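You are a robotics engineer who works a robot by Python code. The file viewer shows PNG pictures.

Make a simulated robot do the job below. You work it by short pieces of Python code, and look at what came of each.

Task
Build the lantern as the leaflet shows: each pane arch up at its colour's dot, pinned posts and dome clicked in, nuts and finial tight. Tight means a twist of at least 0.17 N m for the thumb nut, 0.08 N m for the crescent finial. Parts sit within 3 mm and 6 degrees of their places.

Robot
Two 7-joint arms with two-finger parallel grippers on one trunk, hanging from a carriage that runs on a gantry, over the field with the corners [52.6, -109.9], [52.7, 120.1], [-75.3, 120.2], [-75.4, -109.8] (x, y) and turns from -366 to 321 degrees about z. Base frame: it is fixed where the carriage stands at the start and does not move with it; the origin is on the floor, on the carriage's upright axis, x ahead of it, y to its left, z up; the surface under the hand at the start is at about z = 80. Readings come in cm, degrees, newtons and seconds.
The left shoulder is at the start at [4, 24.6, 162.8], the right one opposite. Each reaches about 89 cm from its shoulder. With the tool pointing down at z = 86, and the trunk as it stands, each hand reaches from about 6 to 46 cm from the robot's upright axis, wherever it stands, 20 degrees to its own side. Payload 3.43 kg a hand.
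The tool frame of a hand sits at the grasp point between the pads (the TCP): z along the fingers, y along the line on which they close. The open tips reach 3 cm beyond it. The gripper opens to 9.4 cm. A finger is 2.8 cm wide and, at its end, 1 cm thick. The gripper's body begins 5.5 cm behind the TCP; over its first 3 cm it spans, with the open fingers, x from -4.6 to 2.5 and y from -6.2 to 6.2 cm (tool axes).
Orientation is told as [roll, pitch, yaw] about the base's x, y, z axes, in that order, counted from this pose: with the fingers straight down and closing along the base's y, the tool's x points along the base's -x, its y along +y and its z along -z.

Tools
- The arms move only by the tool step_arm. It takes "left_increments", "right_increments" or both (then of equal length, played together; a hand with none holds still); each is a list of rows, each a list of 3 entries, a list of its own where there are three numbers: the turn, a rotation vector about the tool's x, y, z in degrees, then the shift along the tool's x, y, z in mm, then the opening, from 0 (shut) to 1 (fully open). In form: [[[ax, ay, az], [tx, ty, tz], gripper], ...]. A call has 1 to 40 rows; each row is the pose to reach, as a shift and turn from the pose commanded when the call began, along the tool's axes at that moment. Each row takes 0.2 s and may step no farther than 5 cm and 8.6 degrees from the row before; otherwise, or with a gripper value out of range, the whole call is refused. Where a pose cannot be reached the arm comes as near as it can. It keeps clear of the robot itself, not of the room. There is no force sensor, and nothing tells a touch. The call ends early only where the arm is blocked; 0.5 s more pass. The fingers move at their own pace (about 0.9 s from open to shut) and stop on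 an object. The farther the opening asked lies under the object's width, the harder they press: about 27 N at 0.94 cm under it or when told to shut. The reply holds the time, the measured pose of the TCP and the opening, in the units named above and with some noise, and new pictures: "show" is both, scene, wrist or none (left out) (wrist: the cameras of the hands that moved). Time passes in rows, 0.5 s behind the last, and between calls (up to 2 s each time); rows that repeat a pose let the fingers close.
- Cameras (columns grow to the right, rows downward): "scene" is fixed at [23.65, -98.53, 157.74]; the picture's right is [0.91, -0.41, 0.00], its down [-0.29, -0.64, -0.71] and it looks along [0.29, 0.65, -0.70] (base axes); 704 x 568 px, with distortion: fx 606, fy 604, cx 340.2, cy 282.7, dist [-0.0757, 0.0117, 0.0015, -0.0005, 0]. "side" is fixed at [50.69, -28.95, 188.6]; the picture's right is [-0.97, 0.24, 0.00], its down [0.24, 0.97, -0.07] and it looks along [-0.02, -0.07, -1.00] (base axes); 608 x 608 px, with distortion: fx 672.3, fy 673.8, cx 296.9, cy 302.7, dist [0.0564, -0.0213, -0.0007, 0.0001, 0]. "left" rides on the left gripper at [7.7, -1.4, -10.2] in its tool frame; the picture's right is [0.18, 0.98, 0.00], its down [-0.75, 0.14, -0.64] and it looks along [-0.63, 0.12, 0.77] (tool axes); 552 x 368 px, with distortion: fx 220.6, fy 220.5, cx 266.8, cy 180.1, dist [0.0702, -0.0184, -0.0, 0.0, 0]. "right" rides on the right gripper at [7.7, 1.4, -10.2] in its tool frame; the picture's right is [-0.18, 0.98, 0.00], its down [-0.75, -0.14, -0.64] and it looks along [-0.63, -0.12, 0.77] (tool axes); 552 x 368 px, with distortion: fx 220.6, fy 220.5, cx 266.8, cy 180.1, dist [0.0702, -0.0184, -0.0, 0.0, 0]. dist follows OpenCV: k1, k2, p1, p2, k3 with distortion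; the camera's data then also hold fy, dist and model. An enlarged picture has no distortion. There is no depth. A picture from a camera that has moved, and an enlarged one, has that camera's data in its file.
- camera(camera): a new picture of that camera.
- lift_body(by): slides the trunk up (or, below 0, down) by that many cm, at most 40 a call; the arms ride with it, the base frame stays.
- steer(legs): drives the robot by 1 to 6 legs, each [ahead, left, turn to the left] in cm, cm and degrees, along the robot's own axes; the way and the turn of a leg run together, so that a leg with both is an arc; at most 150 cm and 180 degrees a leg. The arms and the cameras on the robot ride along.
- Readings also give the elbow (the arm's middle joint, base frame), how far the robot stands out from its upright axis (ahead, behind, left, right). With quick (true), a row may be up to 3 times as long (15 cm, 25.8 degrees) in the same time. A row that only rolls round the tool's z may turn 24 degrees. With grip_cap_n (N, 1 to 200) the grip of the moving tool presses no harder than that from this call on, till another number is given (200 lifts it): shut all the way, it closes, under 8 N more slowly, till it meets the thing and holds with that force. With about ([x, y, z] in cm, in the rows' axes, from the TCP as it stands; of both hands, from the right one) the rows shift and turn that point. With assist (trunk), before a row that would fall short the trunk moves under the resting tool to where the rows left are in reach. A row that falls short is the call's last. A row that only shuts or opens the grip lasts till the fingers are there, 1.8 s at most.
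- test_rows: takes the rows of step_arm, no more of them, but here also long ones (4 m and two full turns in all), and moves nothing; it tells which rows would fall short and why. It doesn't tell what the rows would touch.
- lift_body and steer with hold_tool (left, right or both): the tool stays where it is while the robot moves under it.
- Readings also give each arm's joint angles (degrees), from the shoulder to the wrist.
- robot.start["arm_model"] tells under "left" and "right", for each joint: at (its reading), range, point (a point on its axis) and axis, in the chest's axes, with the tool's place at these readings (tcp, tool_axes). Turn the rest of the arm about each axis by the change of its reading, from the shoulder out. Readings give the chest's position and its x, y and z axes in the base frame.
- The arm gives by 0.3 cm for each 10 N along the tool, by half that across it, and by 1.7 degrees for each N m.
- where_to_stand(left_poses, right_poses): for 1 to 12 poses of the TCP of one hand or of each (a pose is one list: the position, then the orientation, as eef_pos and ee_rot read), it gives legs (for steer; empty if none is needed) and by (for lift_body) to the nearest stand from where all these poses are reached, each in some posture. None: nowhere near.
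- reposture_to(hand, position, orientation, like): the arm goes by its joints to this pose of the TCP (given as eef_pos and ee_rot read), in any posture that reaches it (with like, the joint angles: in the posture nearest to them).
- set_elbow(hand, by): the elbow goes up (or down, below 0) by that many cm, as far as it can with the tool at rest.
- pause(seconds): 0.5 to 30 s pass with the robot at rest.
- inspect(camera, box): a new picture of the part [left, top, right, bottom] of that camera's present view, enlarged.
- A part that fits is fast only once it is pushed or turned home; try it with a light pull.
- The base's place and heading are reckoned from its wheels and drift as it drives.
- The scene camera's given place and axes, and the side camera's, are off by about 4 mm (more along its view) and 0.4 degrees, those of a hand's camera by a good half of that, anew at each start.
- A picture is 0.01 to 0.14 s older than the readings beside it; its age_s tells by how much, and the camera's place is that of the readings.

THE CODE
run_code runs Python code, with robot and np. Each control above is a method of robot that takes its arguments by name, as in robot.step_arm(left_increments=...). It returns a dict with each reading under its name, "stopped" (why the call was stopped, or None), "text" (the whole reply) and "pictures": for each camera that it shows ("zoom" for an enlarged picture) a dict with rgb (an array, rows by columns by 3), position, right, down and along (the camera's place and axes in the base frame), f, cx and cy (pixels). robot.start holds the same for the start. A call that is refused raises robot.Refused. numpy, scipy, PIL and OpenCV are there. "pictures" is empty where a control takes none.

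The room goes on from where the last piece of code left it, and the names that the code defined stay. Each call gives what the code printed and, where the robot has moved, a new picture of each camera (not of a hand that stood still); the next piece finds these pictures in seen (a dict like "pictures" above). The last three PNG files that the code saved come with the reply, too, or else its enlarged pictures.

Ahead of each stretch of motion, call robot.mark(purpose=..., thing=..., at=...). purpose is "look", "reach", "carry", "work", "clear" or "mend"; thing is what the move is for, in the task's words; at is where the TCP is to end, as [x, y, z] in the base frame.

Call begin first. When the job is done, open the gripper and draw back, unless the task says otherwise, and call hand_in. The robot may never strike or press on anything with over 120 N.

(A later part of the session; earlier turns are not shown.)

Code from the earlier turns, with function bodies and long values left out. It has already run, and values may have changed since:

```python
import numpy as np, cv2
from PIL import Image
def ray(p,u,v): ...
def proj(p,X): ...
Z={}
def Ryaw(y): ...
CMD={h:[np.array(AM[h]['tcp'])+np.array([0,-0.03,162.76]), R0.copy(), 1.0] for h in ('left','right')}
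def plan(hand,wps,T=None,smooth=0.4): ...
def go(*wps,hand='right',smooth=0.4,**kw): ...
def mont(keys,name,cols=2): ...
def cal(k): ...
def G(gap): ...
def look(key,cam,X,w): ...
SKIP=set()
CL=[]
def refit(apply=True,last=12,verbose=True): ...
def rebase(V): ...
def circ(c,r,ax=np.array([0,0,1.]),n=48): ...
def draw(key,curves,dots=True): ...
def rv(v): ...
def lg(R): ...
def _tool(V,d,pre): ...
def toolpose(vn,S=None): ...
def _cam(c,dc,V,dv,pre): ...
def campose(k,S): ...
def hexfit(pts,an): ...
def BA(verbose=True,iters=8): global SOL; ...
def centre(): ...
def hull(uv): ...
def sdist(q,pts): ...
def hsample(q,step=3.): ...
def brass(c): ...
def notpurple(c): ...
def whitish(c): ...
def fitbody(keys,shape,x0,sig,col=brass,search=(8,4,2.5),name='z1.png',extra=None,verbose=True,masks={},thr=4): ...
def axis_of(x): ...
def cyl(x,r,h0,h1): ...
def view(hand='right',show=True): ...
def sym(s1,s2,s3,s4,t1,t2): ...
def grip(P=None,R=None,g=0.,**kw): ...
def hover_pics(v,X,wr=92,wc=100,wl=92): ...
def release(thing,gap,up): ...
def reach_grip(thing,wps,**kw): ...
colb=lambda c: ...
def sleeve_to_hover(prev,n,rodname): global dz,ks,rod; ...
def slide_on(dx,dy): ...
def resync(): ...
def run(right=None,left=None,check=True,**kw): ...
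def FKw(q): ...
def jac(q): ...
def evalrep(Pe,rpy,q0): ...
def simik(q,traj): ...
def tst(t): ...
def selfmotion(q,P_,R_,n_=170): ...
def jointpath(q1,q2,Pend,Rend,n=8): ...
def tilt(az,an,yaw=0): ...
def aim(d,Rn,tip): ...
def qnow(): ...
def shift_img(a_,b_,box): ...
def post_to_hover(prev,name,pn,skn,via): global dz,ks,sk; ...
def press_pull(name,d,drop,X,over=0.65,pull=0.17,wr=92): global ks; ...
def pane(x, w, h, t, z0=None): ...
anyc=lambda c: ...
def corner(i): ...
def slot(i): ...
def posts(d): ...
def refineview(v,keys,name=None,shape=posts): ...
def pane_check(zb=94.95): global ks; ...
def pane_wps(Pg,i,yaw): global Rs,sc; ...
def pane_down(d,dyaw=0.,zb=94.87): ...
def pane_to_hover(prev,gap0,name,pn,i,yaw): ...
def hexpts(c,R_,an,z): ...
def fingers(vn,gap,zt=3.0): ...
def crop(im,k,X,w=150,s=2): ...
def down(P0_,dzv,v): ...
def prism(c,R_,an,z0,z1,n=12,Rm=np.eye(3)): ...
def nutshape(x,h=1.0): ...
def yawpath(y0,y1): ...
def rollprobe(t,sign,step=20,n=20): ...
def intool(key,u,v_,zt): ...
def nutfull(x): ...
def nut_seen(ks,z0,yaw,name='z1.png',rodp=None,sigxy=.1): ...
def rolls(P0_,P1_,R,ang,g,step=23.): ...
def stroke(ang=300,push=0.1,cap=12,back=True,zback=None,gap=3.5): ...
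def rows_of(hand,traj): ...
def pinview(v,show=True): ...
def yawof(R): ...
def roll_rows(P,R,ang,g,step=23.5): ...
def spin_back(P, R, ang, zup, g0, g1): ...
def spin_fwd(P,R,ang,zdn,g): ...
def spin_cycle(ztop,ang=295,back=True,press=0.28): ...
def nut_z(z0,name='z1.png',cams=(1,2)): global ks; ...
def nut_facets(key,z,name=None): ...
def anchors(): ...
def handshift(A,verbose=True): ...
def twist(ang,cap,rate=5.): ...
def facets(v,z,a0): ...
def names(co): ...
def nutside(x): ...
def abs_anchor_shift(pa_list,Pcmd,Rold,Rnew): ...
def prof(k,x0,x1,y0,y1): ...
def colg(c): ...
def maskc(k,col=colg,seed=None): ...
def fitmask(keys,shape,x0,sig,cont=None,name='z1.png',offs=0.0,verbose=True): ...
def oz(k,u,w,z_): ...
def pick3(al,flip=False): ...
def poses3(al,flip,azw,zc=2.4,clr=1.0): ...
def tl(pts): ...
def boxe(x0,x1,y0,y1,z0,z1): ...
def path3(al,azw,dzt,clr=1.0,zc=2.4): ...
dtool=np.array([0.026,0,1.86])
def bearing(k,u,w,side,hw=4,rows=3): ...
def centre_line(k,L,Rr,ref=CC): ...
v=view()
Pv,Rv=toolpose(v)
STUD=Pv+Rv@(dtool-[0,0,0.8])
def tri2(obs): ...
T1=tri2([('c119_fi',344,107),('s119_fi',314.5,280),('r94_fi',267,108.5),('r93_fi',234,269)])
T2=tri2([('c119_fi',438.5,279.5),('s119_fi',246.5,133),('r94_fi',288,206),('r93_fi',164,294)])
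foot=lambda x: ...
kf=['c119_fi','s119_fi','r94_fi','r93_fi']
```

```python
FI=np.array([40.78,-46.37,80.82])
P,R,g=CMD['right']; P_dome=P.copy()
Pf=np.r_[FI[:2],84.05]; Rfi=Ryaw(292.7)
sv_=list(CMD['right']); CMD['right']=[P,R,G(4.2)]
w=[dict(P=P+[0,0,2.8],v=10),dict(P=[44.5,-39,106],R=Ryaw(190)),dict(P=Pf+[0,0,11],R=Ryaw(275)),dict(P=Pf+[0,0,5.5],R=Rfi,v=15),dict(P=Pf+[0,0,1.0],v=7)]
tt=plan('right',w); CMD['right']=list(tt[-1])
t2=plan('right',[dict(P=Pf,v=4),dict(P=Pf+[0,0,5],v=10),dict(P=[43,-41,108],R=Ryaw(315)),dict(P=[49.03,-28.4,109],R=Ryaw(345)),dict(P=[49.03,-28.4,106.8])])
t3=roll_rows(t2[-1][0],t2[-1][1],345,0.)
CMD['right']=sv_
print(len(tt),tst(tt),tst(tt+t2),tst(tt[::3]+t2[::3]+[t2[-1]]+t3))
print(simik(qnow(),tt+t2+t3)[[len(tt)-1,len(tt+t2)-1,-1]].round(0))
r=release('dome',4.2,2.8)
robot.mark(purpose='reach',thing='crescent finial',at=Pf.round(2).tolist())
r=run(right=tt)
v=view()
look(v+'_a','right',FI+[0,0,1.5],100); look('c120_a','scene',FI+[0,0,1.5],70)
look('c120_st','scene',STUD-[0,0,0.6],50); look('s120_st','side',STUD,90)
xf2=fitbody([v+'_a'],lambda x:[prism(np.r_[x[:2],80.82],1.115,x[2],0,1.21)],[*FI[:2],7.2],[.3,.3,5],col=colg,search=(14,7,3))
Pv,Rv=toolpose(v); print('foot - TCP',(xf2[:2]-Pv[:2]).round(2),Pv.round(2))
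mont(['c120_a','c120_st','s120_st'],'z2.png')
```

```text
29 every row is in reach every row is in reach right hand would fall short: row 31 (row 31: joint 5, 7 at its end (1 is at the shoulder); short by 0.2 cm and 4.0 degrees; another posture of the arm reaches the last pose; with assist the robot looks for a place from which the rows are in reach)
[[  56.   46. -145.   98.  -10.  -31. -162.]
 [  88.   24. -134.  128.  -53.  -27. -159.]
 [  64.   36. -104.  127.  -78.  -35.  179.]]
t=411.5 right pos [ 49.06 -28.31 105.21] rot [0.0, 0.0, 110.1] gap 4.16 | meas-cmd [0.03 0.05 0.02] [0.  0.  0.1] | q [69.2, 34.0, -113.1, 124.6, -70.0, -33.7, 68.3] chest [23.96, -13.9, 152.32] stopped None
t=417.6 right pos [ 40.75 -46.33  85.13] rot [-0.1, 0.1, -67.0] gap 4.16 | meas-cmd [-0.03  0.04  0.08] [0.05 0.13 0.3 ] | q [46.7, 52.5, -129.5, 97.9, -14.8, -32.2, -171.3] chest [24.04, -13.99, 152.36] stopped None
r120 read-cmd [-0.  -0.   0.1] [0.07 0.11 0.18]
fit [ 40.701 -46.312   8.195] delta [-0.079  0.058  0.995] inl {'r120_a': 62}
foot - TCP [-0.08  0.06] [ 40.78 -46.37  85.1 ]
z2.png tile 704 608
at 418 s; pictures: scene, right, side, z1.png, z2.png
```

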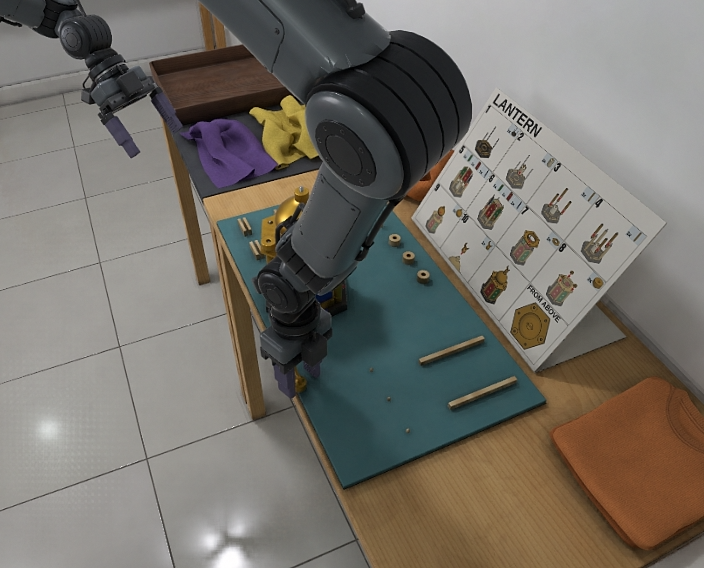

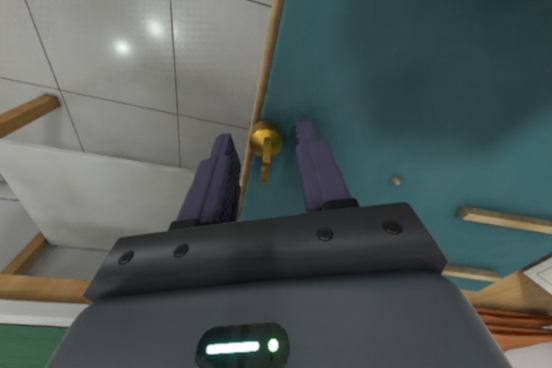

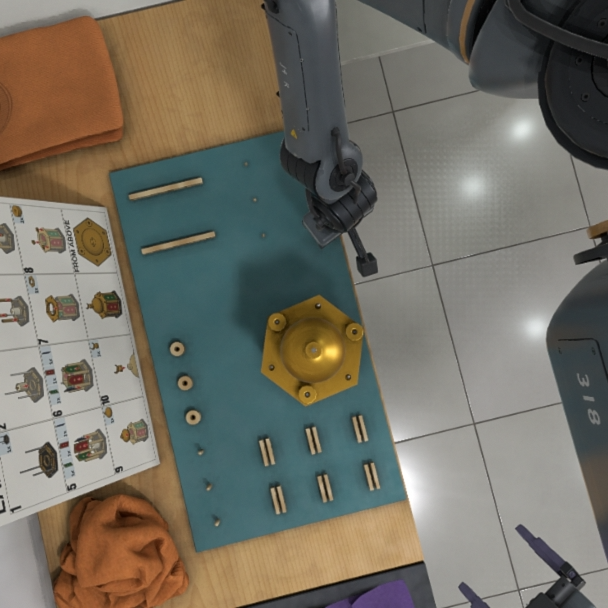

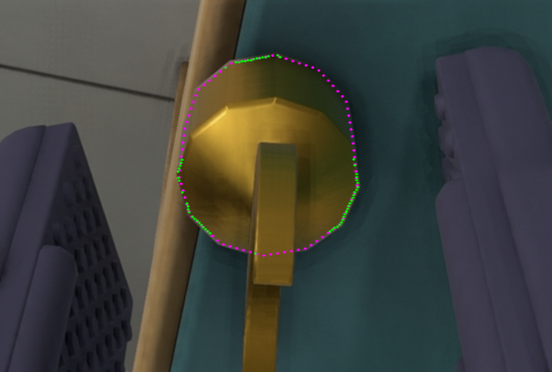

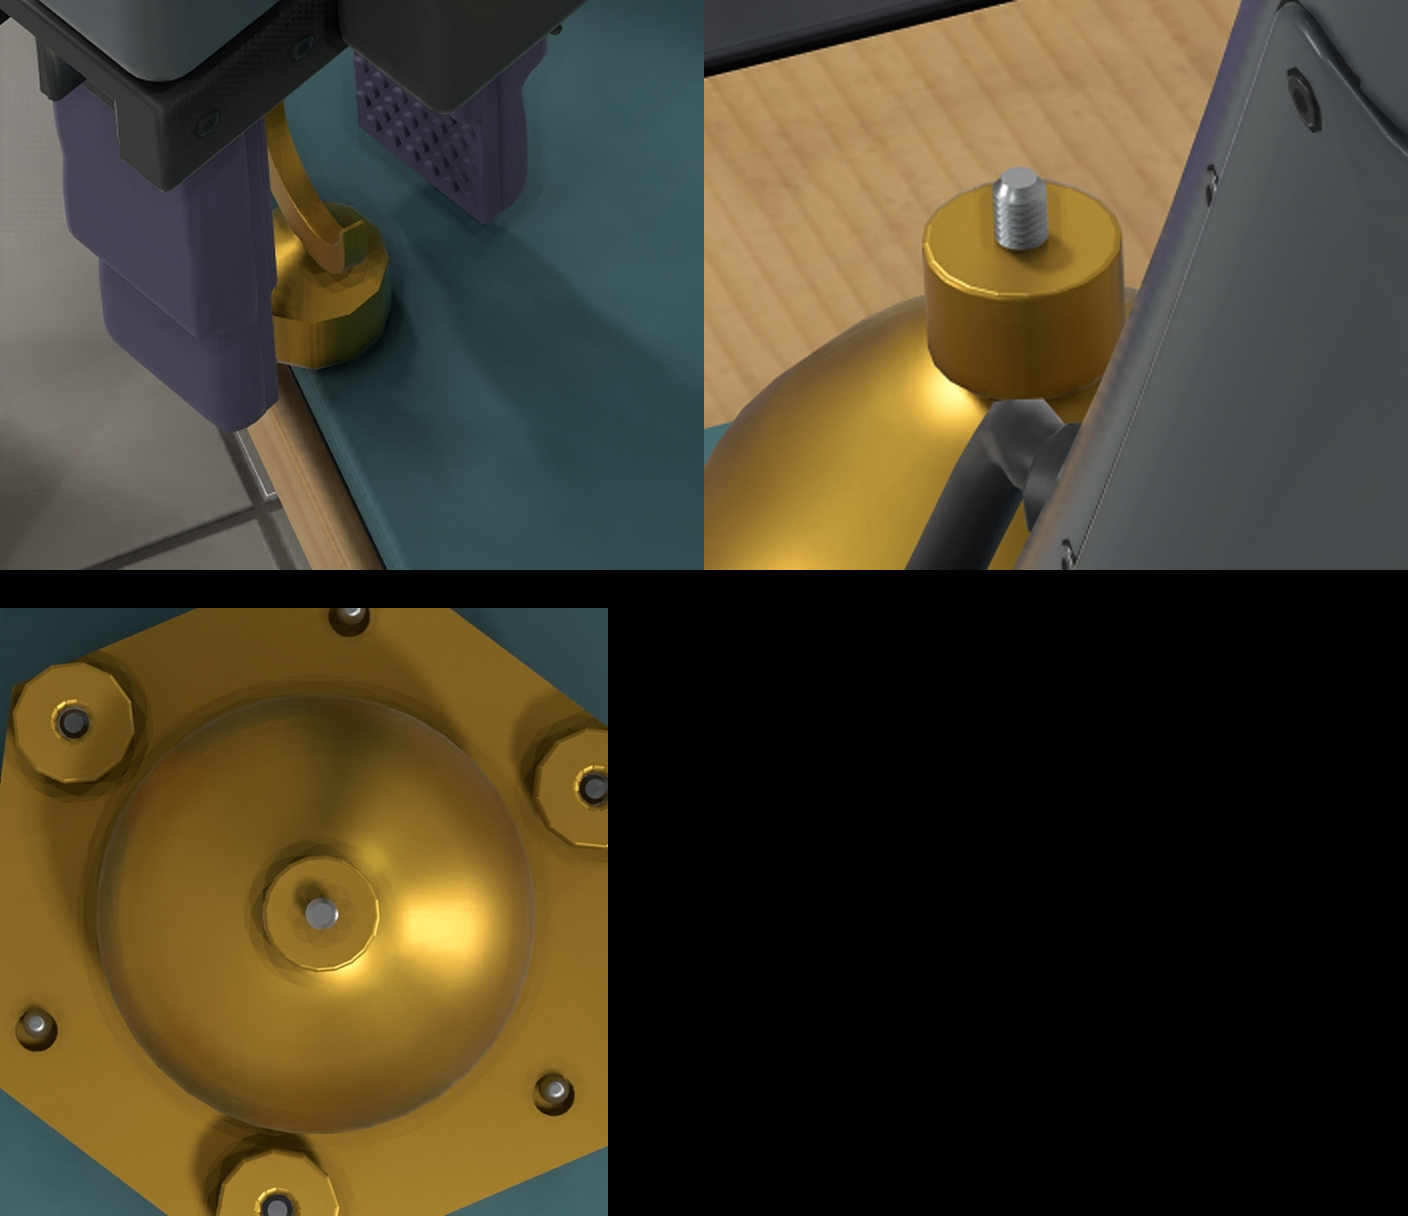

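```python
ST=tri2([('c120_st',316,178),('s120_st',320,305)]); print('by hand',STUD)
Pf=CMD['right'][0]+np.array([-0.07,0.04,-1.03])
r=reach_grip('crescent finial',[dict(P=Pf,v=3)],grip_cap_n=14)
v=view()
look(v+'_a','right',FI+[0,0,1.5],100); look('c121_a','scene',FI+[0,0,1.5],70)
xf2=fitbody([v+'_a'],lambda x:[prism(np.r_[x[:2],80.82],1.115,x[2],0,1.21)],[*xf2[:2],7.2],[.3,.3,5],col=colg,search=(14,7,3))
Pv,Rv=toolpose(v); ftool=Rv.T@(np.r_[xf2[:2],80.82]-Pv); print('foot bottom in tool',ftool.round(3),Pv.round(2))
Image.fromarray(Z['c121_a']['rgb']).save('z2.png')
```

```text
[ 49.13 -28.43 103.91] [[1.6, -0.0], [0.9, 0.1]]
by hand [ 49.031 -28.41  103.869]
t=419.9 right pos [ 40.76 -46.27  84.03] rot [0.0, 0.2, -67.1] gap 2.18 | meas-cmd [0.05 0.06 0.01] [0.18 0.08 0.2 ] | q [45.5, 51.0, -129.4, 95.7, -14.0, -31.6, -171.2] chest [24.04, -13.99, 152.36] stopped None
r121 read-cmd [0.03 0.03 0.07] [0.14 0.04 0.17]
fit [ 40.761 -46.368   9.312] delta [ 0.06  -0.056  2.112] inl {'r121_a': 28}
foot bottom in tool [-0.071  0.011  3.234] [ 40.73 -46.32  84.05]
at 420 s; pictures: scene, right, side, z1.png, z2.png
```

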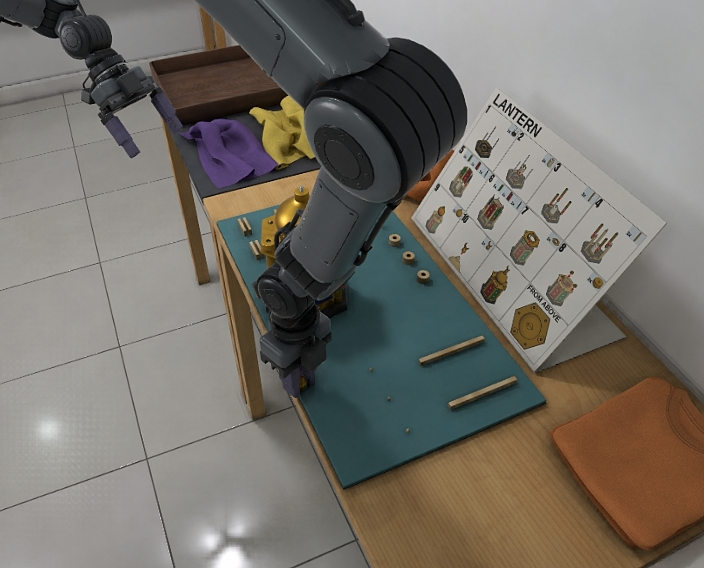

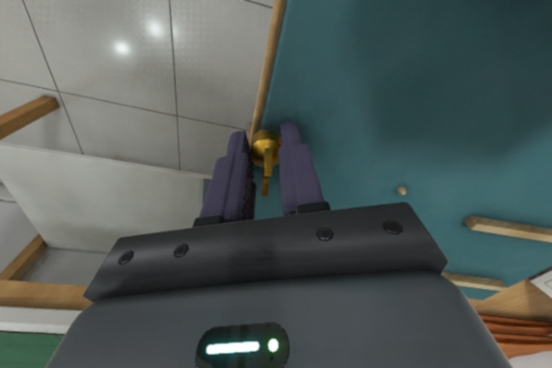

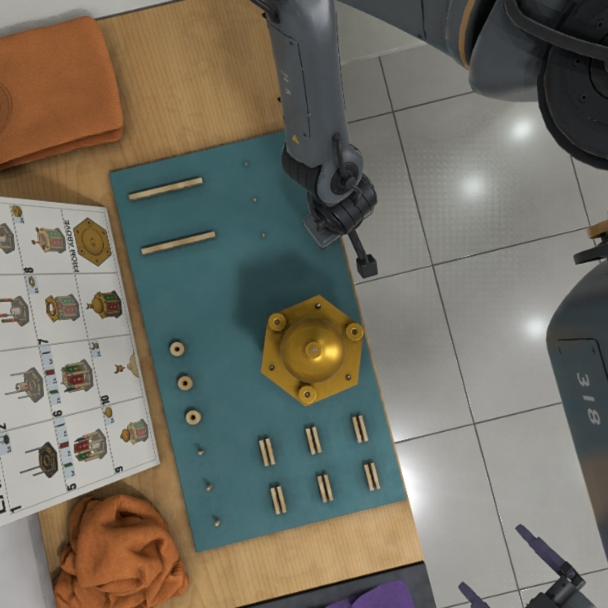

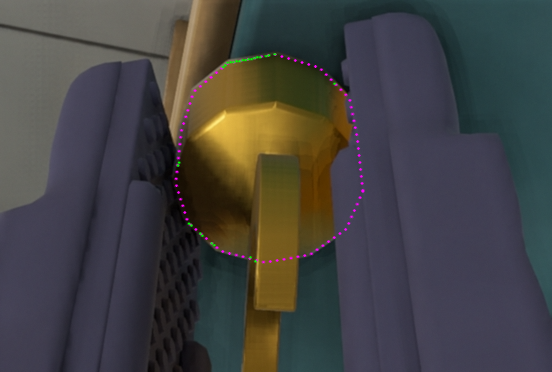

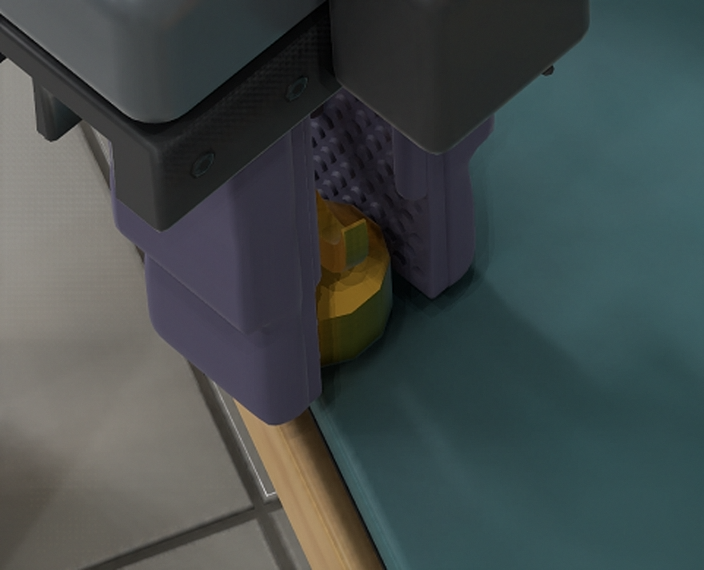

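```python
STD=np.array([49.09,-28.42,103.9]); ftool=np.array([-0.06,0,3.23])
def carry(y0):
    Rh_=Ryaw(y0); Ph=STD+[0,0,0.45]-Rh_@ftool; P=CMD['right'][0]
    return plan('right',[dict(P=P+[0,0,4],v=10),dict(P=[42.8,-42,107.5],R=Ryaw(312),v=20),dict(P=Ph+[-1,-2.5,1.6],R=Rh_,v=16),dict(P=Ph+[0,0,1.0],v=10),dict(P=Ph,v=4)])
for y0,S_ in ((345,335),(350,340),(355,345),(358,350)):
    t2=carry(y0); t3=roll_rows(t2[-1][0]-[0,0,0.9],t2[-1][1],S_,0.)
    print(y0,S_,len(t2),tst(t2+t3)[:150])
```

```text
345 335 16 every row is in reach
350 340 17 every row is in reach
355 345 17 every row is in reach
358 350 18 every row is in reach
at 420 s; pictures: scene, side
```

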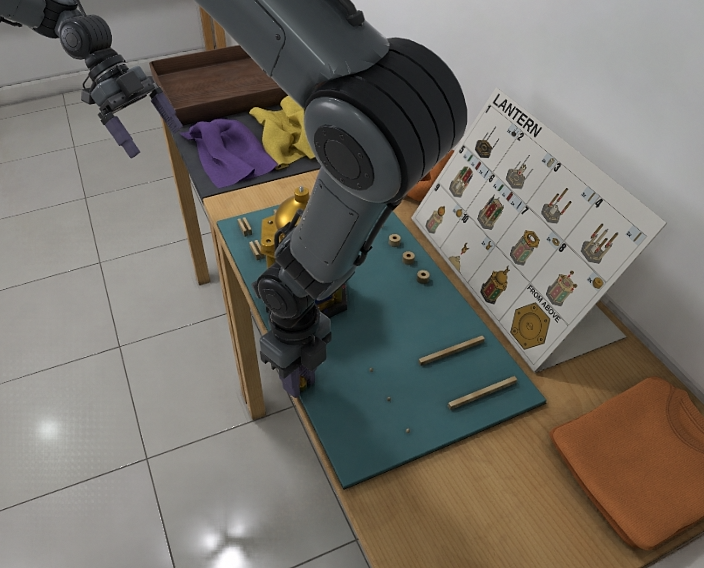

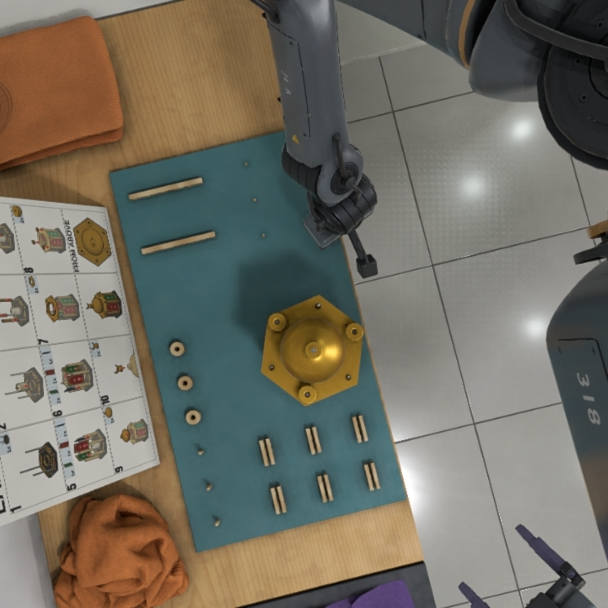

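```python
t2=carry(355)
robot.mark(purpose='carry',thing='crescent finial',at=t2[-1][0].round(2).tolist())
r=run(right=t2)
v=view()
Pv,Rv=toolpose(v); Fb=Pv+Rv@ftool; NK=STD-[0,0,0.8]
look(v+'_a','right',Fb,92); look(v+'_b','right',Fb-[0,0,4],190); look('c122_a','scene',NK+[0,0,0.5],60); look('l122_a','left',NK,60)
cur=[circ(NK,1.1),circ(NK-[0,0,1.27],1.1),prism(Fb,1.115,7.2+62.3,0,1.21),circ(STD,0.2)]
ims=[draw(k,cur) for k in (v+'_a',v+'_b','c122_a')]
Image.fromarray(np.hstack([np.vstack(ims[:2]),np.pad(ims[2],((0,744-570),(0,0),(0,0)))])).save('z1.png')
Image.fromarray(cv2.resize(Z[v+'_a']['rgb'],None,fx=2,fy=2,interpolation=cv2.INTER_CUBIC)).save('z2.png')
print('foot - stud',(Fb-STD).round(2), r['right_joint angles'])
```

```text
t=423.6 right pos [ 48.9  -28.4  107.68] rot [-0.1, -0.1, -5.1] gap 2.18 | meas-cmd [-0.13  0.01  0.1 ] [-0.11 -0.09 -0.1 ] | q [77.9, 31.7, -119.0, 128.9, -67.6, -29.9, -170.7] chest [24.01, -13.98, 152.12] stopped None
r122 read-cmd [-0.1   0.02  0.05] [-0.11 -0.1  -0.2 ]
foot - stud [-0.05  0.    0.48] [77.9, 31.7, -119.0, 128.9, -67.6, -29.9, -170.7]
at 424 s; pictures: scene, right, side, z1.png, z2.png
```

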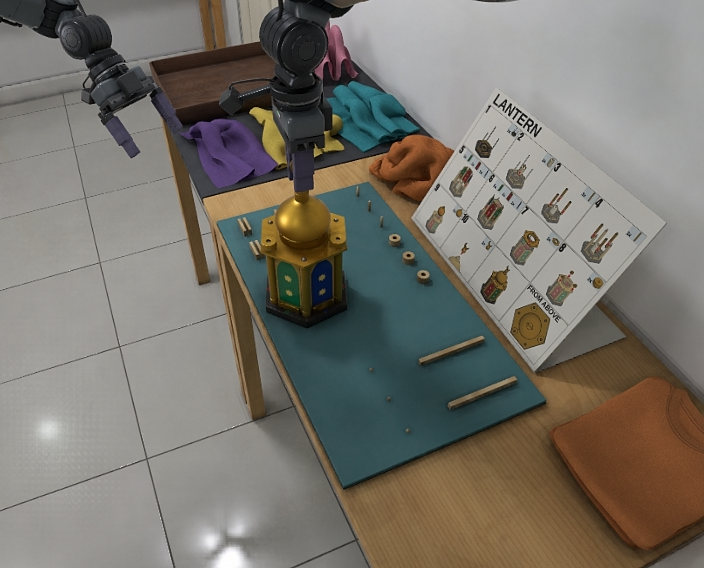

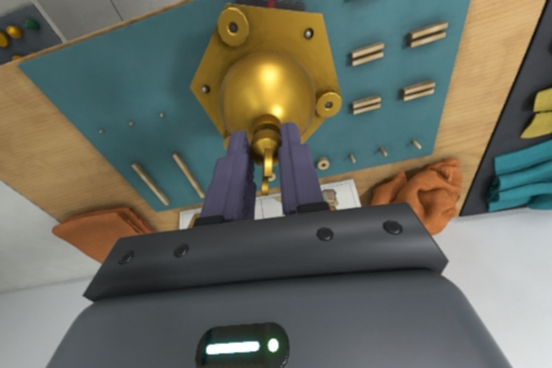

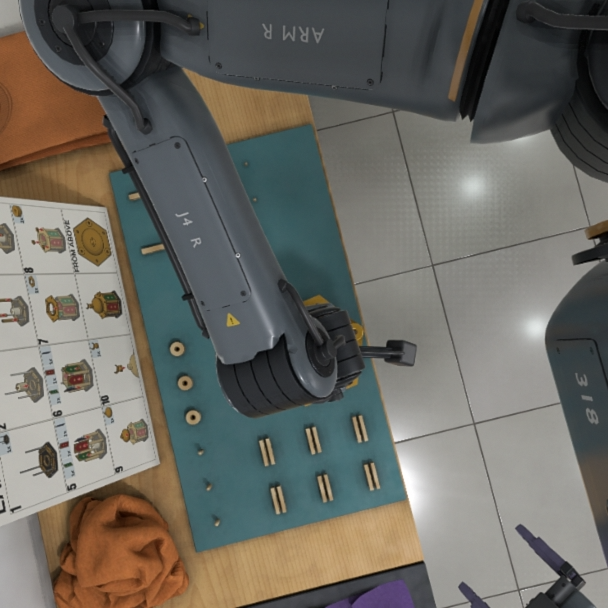

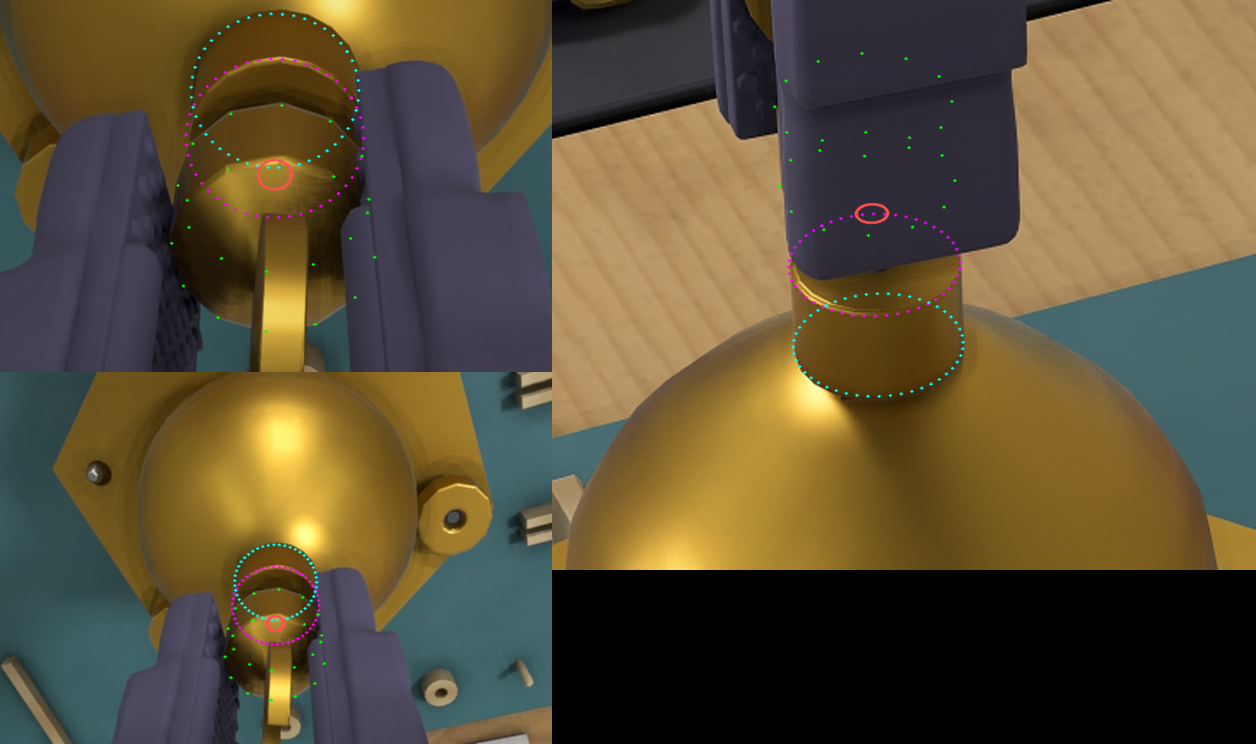

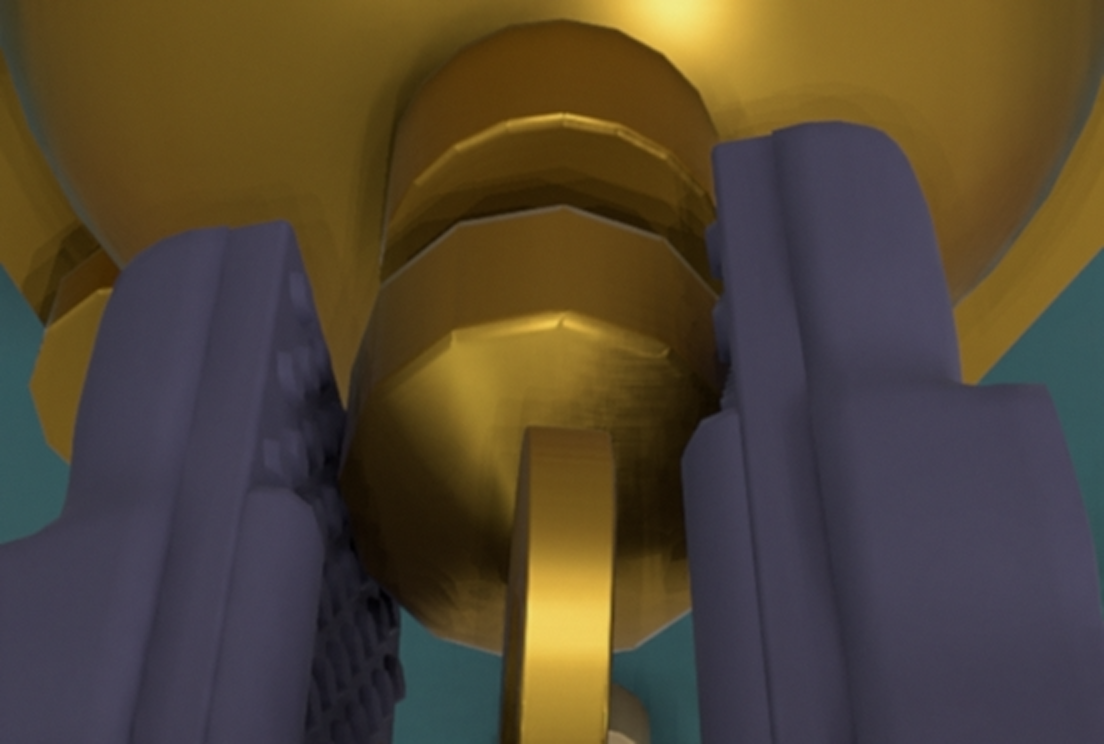

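```python
P=CMD['right'][0]+np.array([0.05,0,0]); Pe=P-[0,0,1.0]
r=go(dict(P=P-[0,0,0.2],t=0.3),dict(P=Pe,v=1.5)); v=view(); SKIP.add(CL[-1][0])
look(v+'_a','right',Fb-[0,0,1.0],92); look('c123_a','scene',NK+[0,0,0.5],60)
def fingshift(k0,k1,box,srch=90):
    g0,g1=[cv2.cvtColor(Z[k]['rgb'],cv2.COLOR_RGB2GRAY).astype(np.float32) for k in (k0,k1)]
    g0,g1=[cv2.GaussianBlur(g_,(0,0),1.2)-cv2.GaussianBlur(g_,(0,0),6) for g_ in (g0,g1)]
    x0,y0,x1,y1=box; m=cv2.matchTemplate(g1,g0[y0:y1,x0:x1],cv2.TM_CCOEFF_NORMED); _,sc_,_,(i,j)=cv2.minMaxLoc(m)
    di=0.5*(m[j,i-1]-m[j,i+1])/(m[j,i-1]-2*m[j,i]+m[j,i+1]); dj=0.5*(m[j-1,i]-m[j+1,i])/(m[j-1,i]-2*m[j,i]+m[j+1,i])
    return np.array([i+di-x0,j+dj-y0]).round(2),round(sc_,2)
print('finger shift px',fingshift('c122_a','c123_a',[400,30,490,130]),'per cm down',(proj(cal('c122_a'),Fb+[0,-2,0])[0]-proj(cal('c122_a'),Fb+[0,-2,1])[0]).round(1))
print('in hand',shift_img('r122_a',v+'_a',[220,130,340,340]))
mont([v+'_a','c123_a'],'z1.png')
```

```text
t=425.4 right pos [ 49.06 -28.39 106.71] rot [0.0, -0.1, -5.1] gap 2.18 | meas-cmd [-0.02  0.02  0.13] [-0.01 -0.1  -0.1 ] | q [78.4, 30.8, -121.5, 127.6, -64.7, -30.3, -171.9] chest [24.01, -13.96, 152.17] stopped None
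r123 read-cmd [-0.06  0.03  0.13] [ 0.02 -0.07 -0.17]
finger shift px (array([ 2.83, 60.93], dtype=float32), 0.99) per cm down [ 2.7 65.6]
in hand [ 0.22 -0.49]
z1.png tile 704 570
at 425 s; pictures: scene, right, side, z1.png
```

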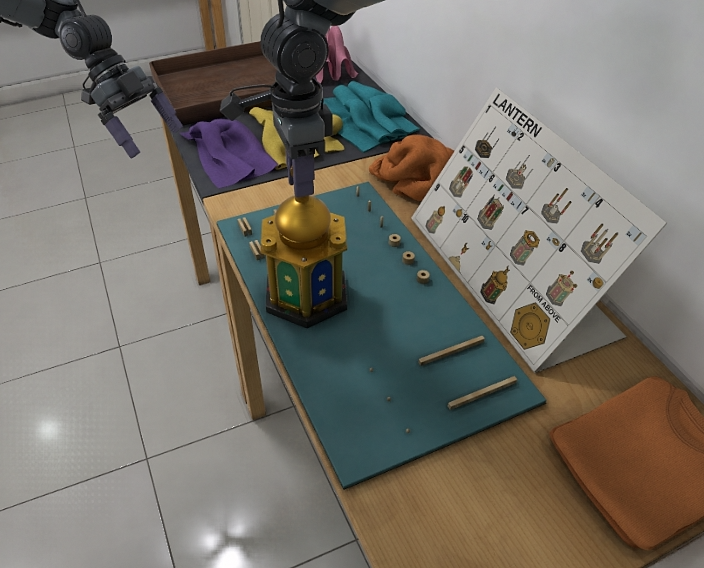

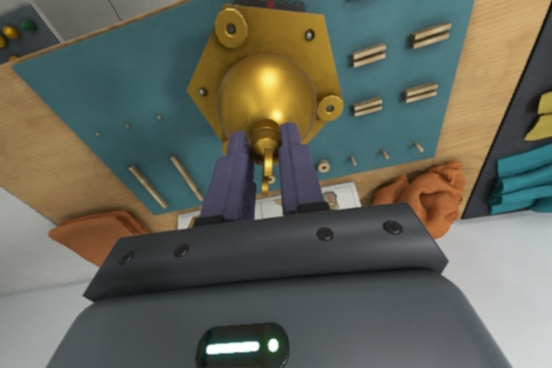

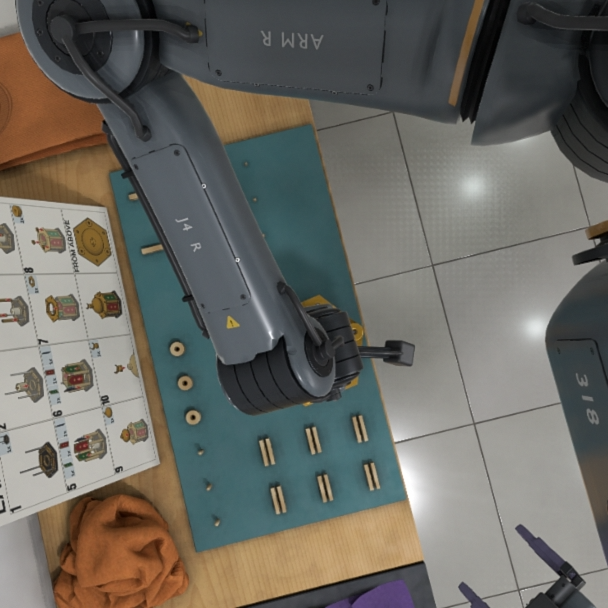

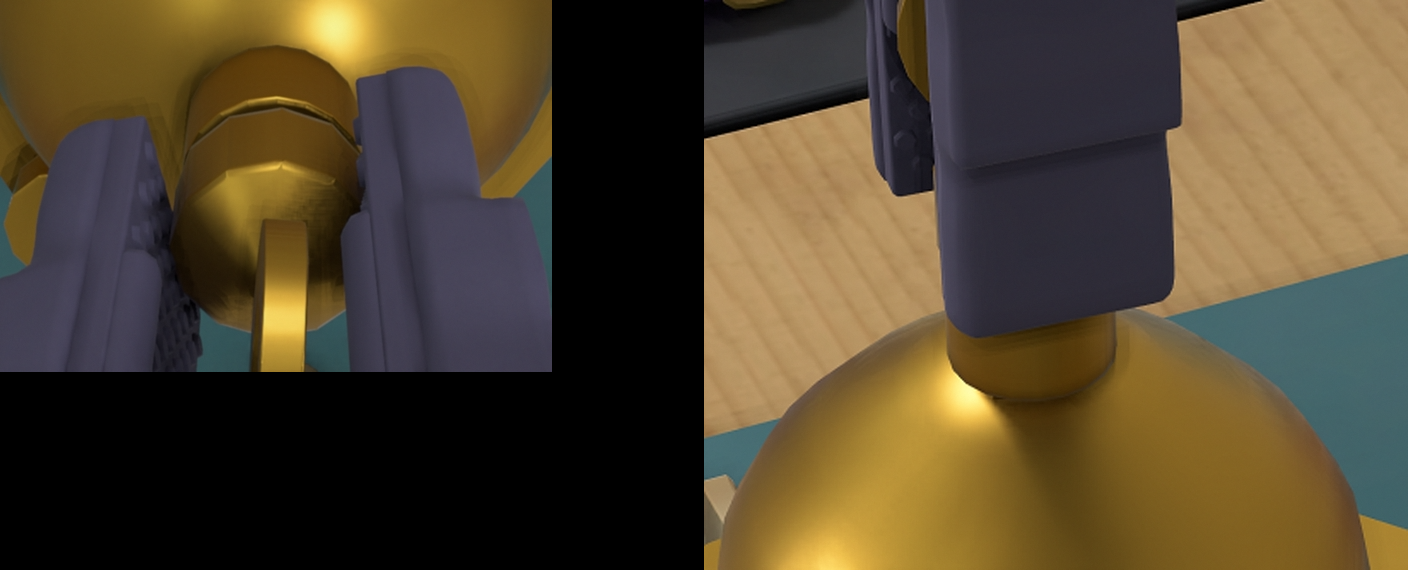

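```python
P,R,g=CMD['right']; P1=P-[0,0,0.1]
robot.mark(purpose='work',thing='crescent finial',at=P1.round(2).tolist())
def stroke(P1,R,S_,g=0.):
    t=[(P1,R,g),(P1,rv([0,0,-10])@R,g)]; t+=roll_rows(P1,t[-1][1],S_-20,g); return t+[(P1,rv([0,0,-10])@t[-1][1],g)]
tt=stroke(P1,R,345)
try:
    r=run(right=tt,about=[-0.05,0,0])
except robot.Refused as e:
    print('refused',str(e)[:200]); r=run(right=tt)
v=view(); SKIP.add(CL[-1][0])
look(v+'_a','right',Fb-[0,0,1.0],92); look('c124_a','scene',NK+[0,0,0.5],60)
mont([v+'_a','c124_a'],'z1.png')
```

```text
t=429.1 right pos [ 49.12 -28.48 106.45] rot [0.0, 0.2, 10.0] gap 2.18 | meas-cmd [ 0.04 -0.07 -0.03] [-0.03  0.2  -0.  ] | q [69.4, 34.7, -111.0, 126.5, -72.8, -32.6, 170.0] chest [23.9, -13.98, 152.26] stopped None
r124 read-cmd [-0.   -0.03  0.01] [-0.03  0.24 -0.03]
z1.png tile 704 570
at 429 s; pictures: scene, right, side, z1.png
```

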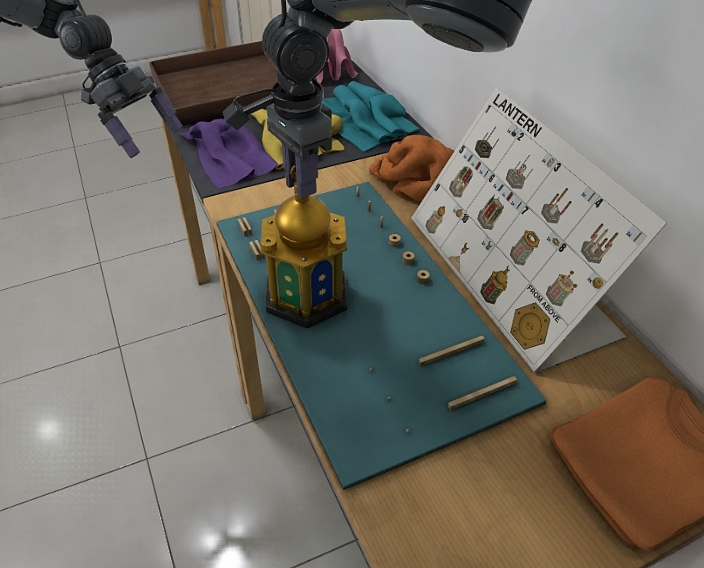

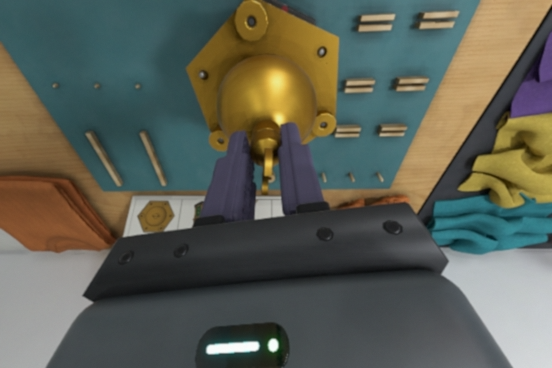

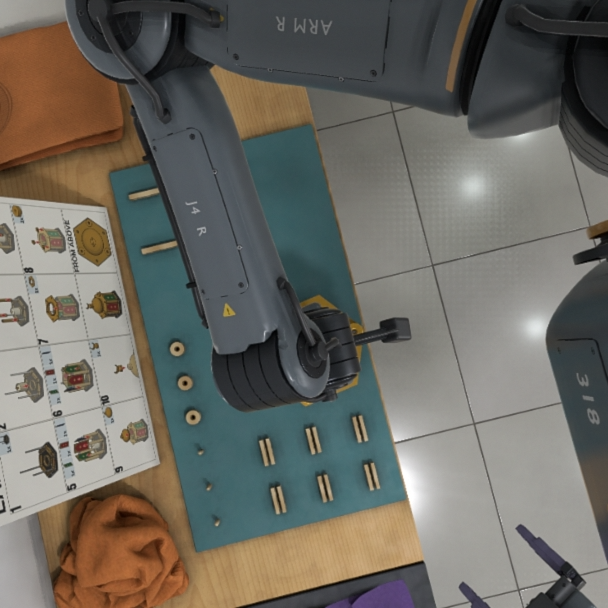

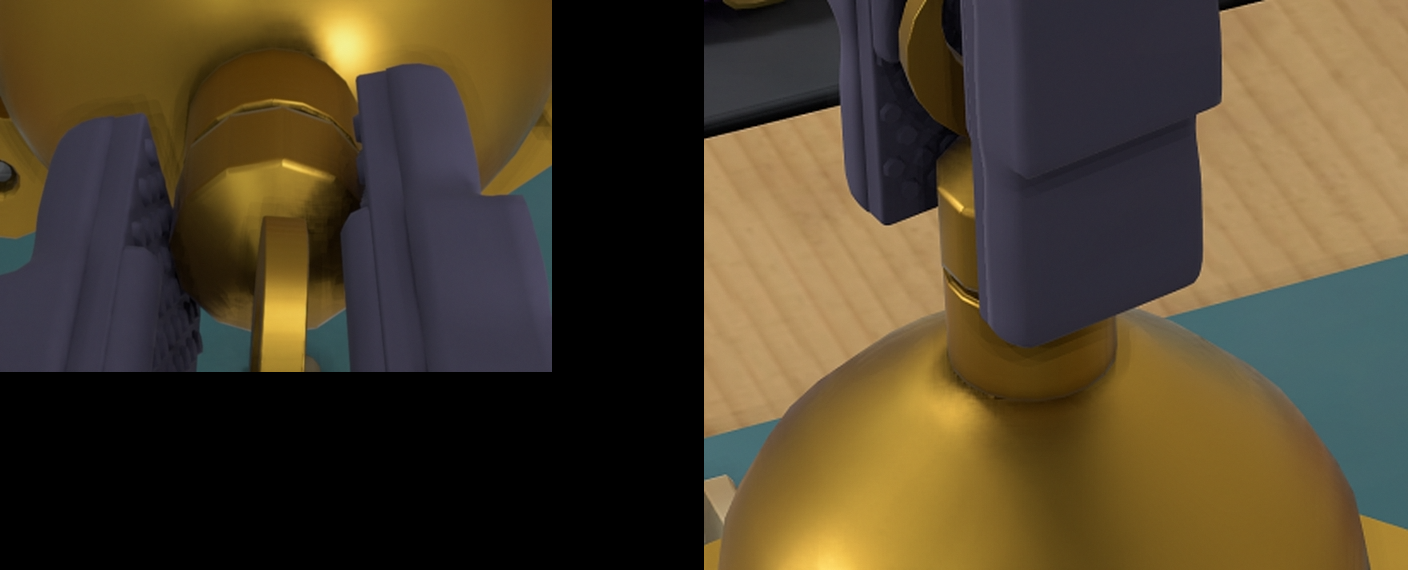

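```python
P,R,g=CMD['right']
def windback(P,R,W,g):
    t=[(P,R,g),(P,rv([0,0,10])@R,g)]; t+=roll_rows(P,t[-1][1],-(W-20),g); return t+[(P,rv([0,0,10])@t[-1][1],g)]
r=run(right=[(P,R,G(4.3))])
v=view(); 
def gap_pics(v,name='z1.png'):
    look(v+'_a','right',NK+[0,0,0.6],80); look('c'+v[1:]+'_g','scene',NK+[0,0,0.6],36)
    return [v+'_a','c'+v[1:]+'_g']
kg=gap_pics(v)
cur=[circ(NK,1.1),circ(NK+[0,0,0.2],1.09),circ(NK+[0,0,1.41],1.09)]
Image.fromarray(np.hstack([np.pad(draw(kg[0],cur),((0,198),(0,0),(0,0))),draw(kg[1],cur),Z[kg[1]]['rgb']])).save('z1.png')
```

```text
t=429.8 right pos [ 49.07 -28.44 106.59] rot [-0.1, 0.0, 9.8] gap 4.27 | meas-cmd [-0.01 -0.03  0.11] [-0.1  -0.02 -0.2 ] | q [69.3, 34.6, -111.1, 126.3, -72.9, -33.2, 170.4] chest [23.91, -13.98, 152.24] stopped None
r125 read-cmd [-0.01 -0.08  0.05] [-0.18 -0.02 -0.24]
at 430 s; pictures: scene, right, side, z1.png
```

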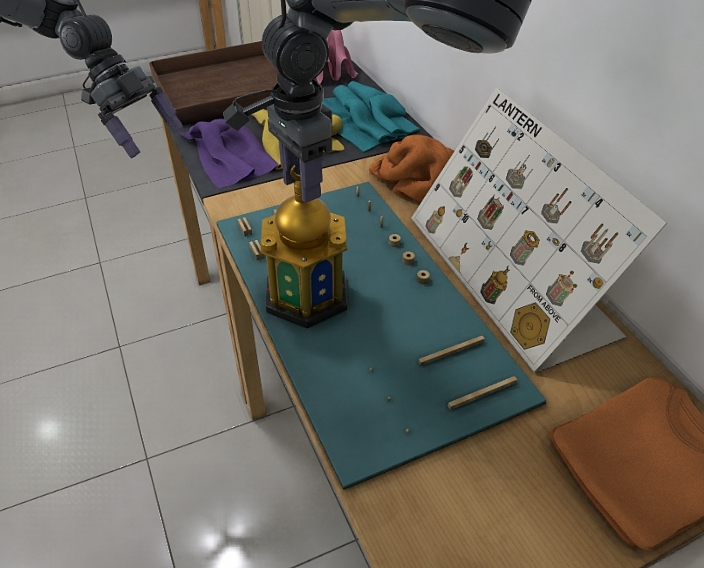

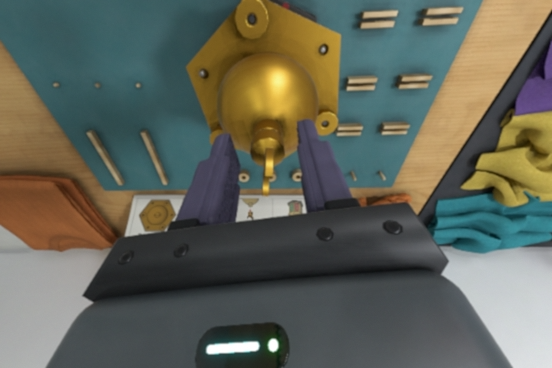

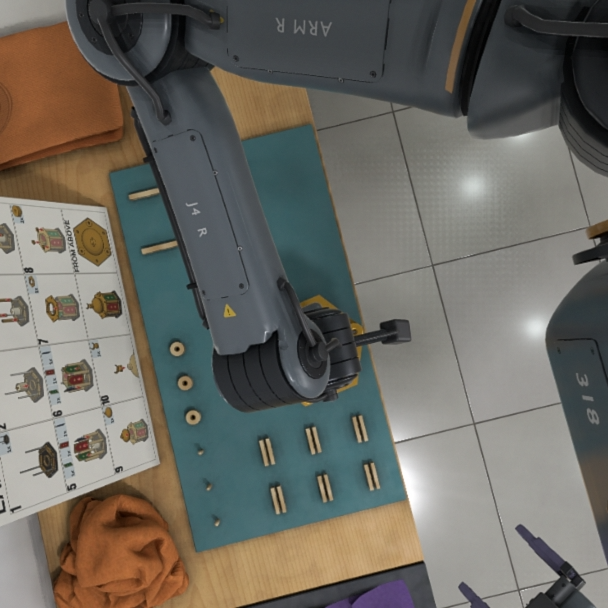

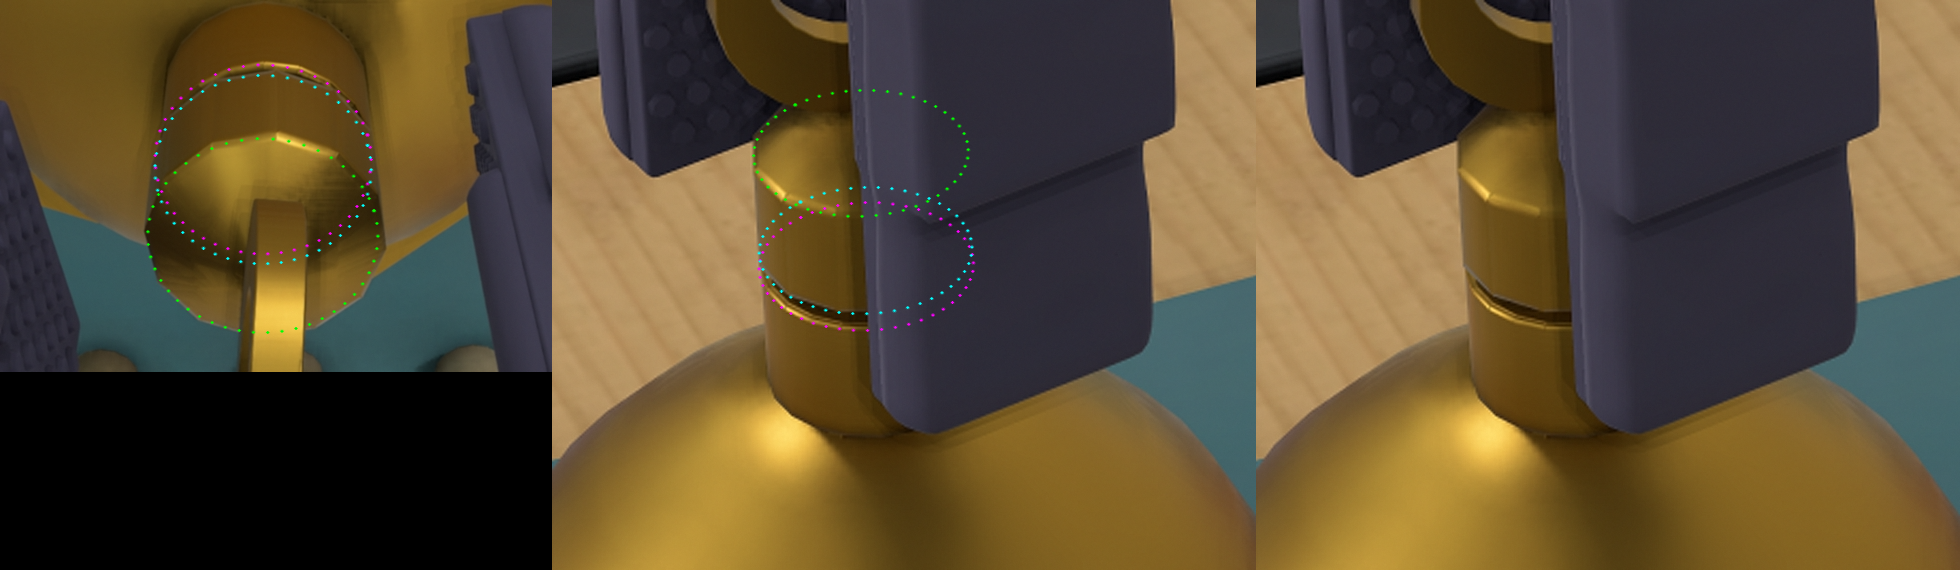

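```python
P,R,g=CMD['right']; P=P+np.array([0,0.04,0])
tt=windback(P,R,345,g); Rw=tt[-1][1]
tt+=[(P,Rw,0.)]+stroke(P-[0,0,0.07],Rw,345)
tt+=[(tt[-1][0],tt[-1][1],G(4.3))]
print(len(tt))
r=run(right=tt,grip_cap_n=10)
v=view(); kg=gap_pics(v)
cur=[circ(NK,1.1),circ(NK+[0,0,0.1],1.09),circ(NK+[0,0,1.31],1.09)]
Image.fromarray(np.hstack([np.pad(draw(kg[0],cur),((0,198),(0,0),(0,0))),draw(kg[1],cur),Z[kg[1]]['rgb']])).save('z1.png')
print('foot top edge shift',fingshift('c125_g',kg[1],[195,130,290,230]))
```

```text
36
t=439.7 right pos [ 49.19 -28.4  106.39] rot [-0.1, 0.1, 10.0] gap 4.25 | meas-cmd [ 0.11 -0.03 -0.02] [-0.12  0.08  0.  ] | q [68.4, 34.8, -110.3, 126.0, -73.2, -33.4, 169.7] chest [23.91, -13.98, 152.31] stopped None
r126 read-cmd [-0.03 -0.02 -0.04] [-0.09  0.08 -0.03]
foot top edge shift (array([-2.07,  5.84], dtype=float32), 0.7)
at 440 s; pictures: scene, side, z1.png
```

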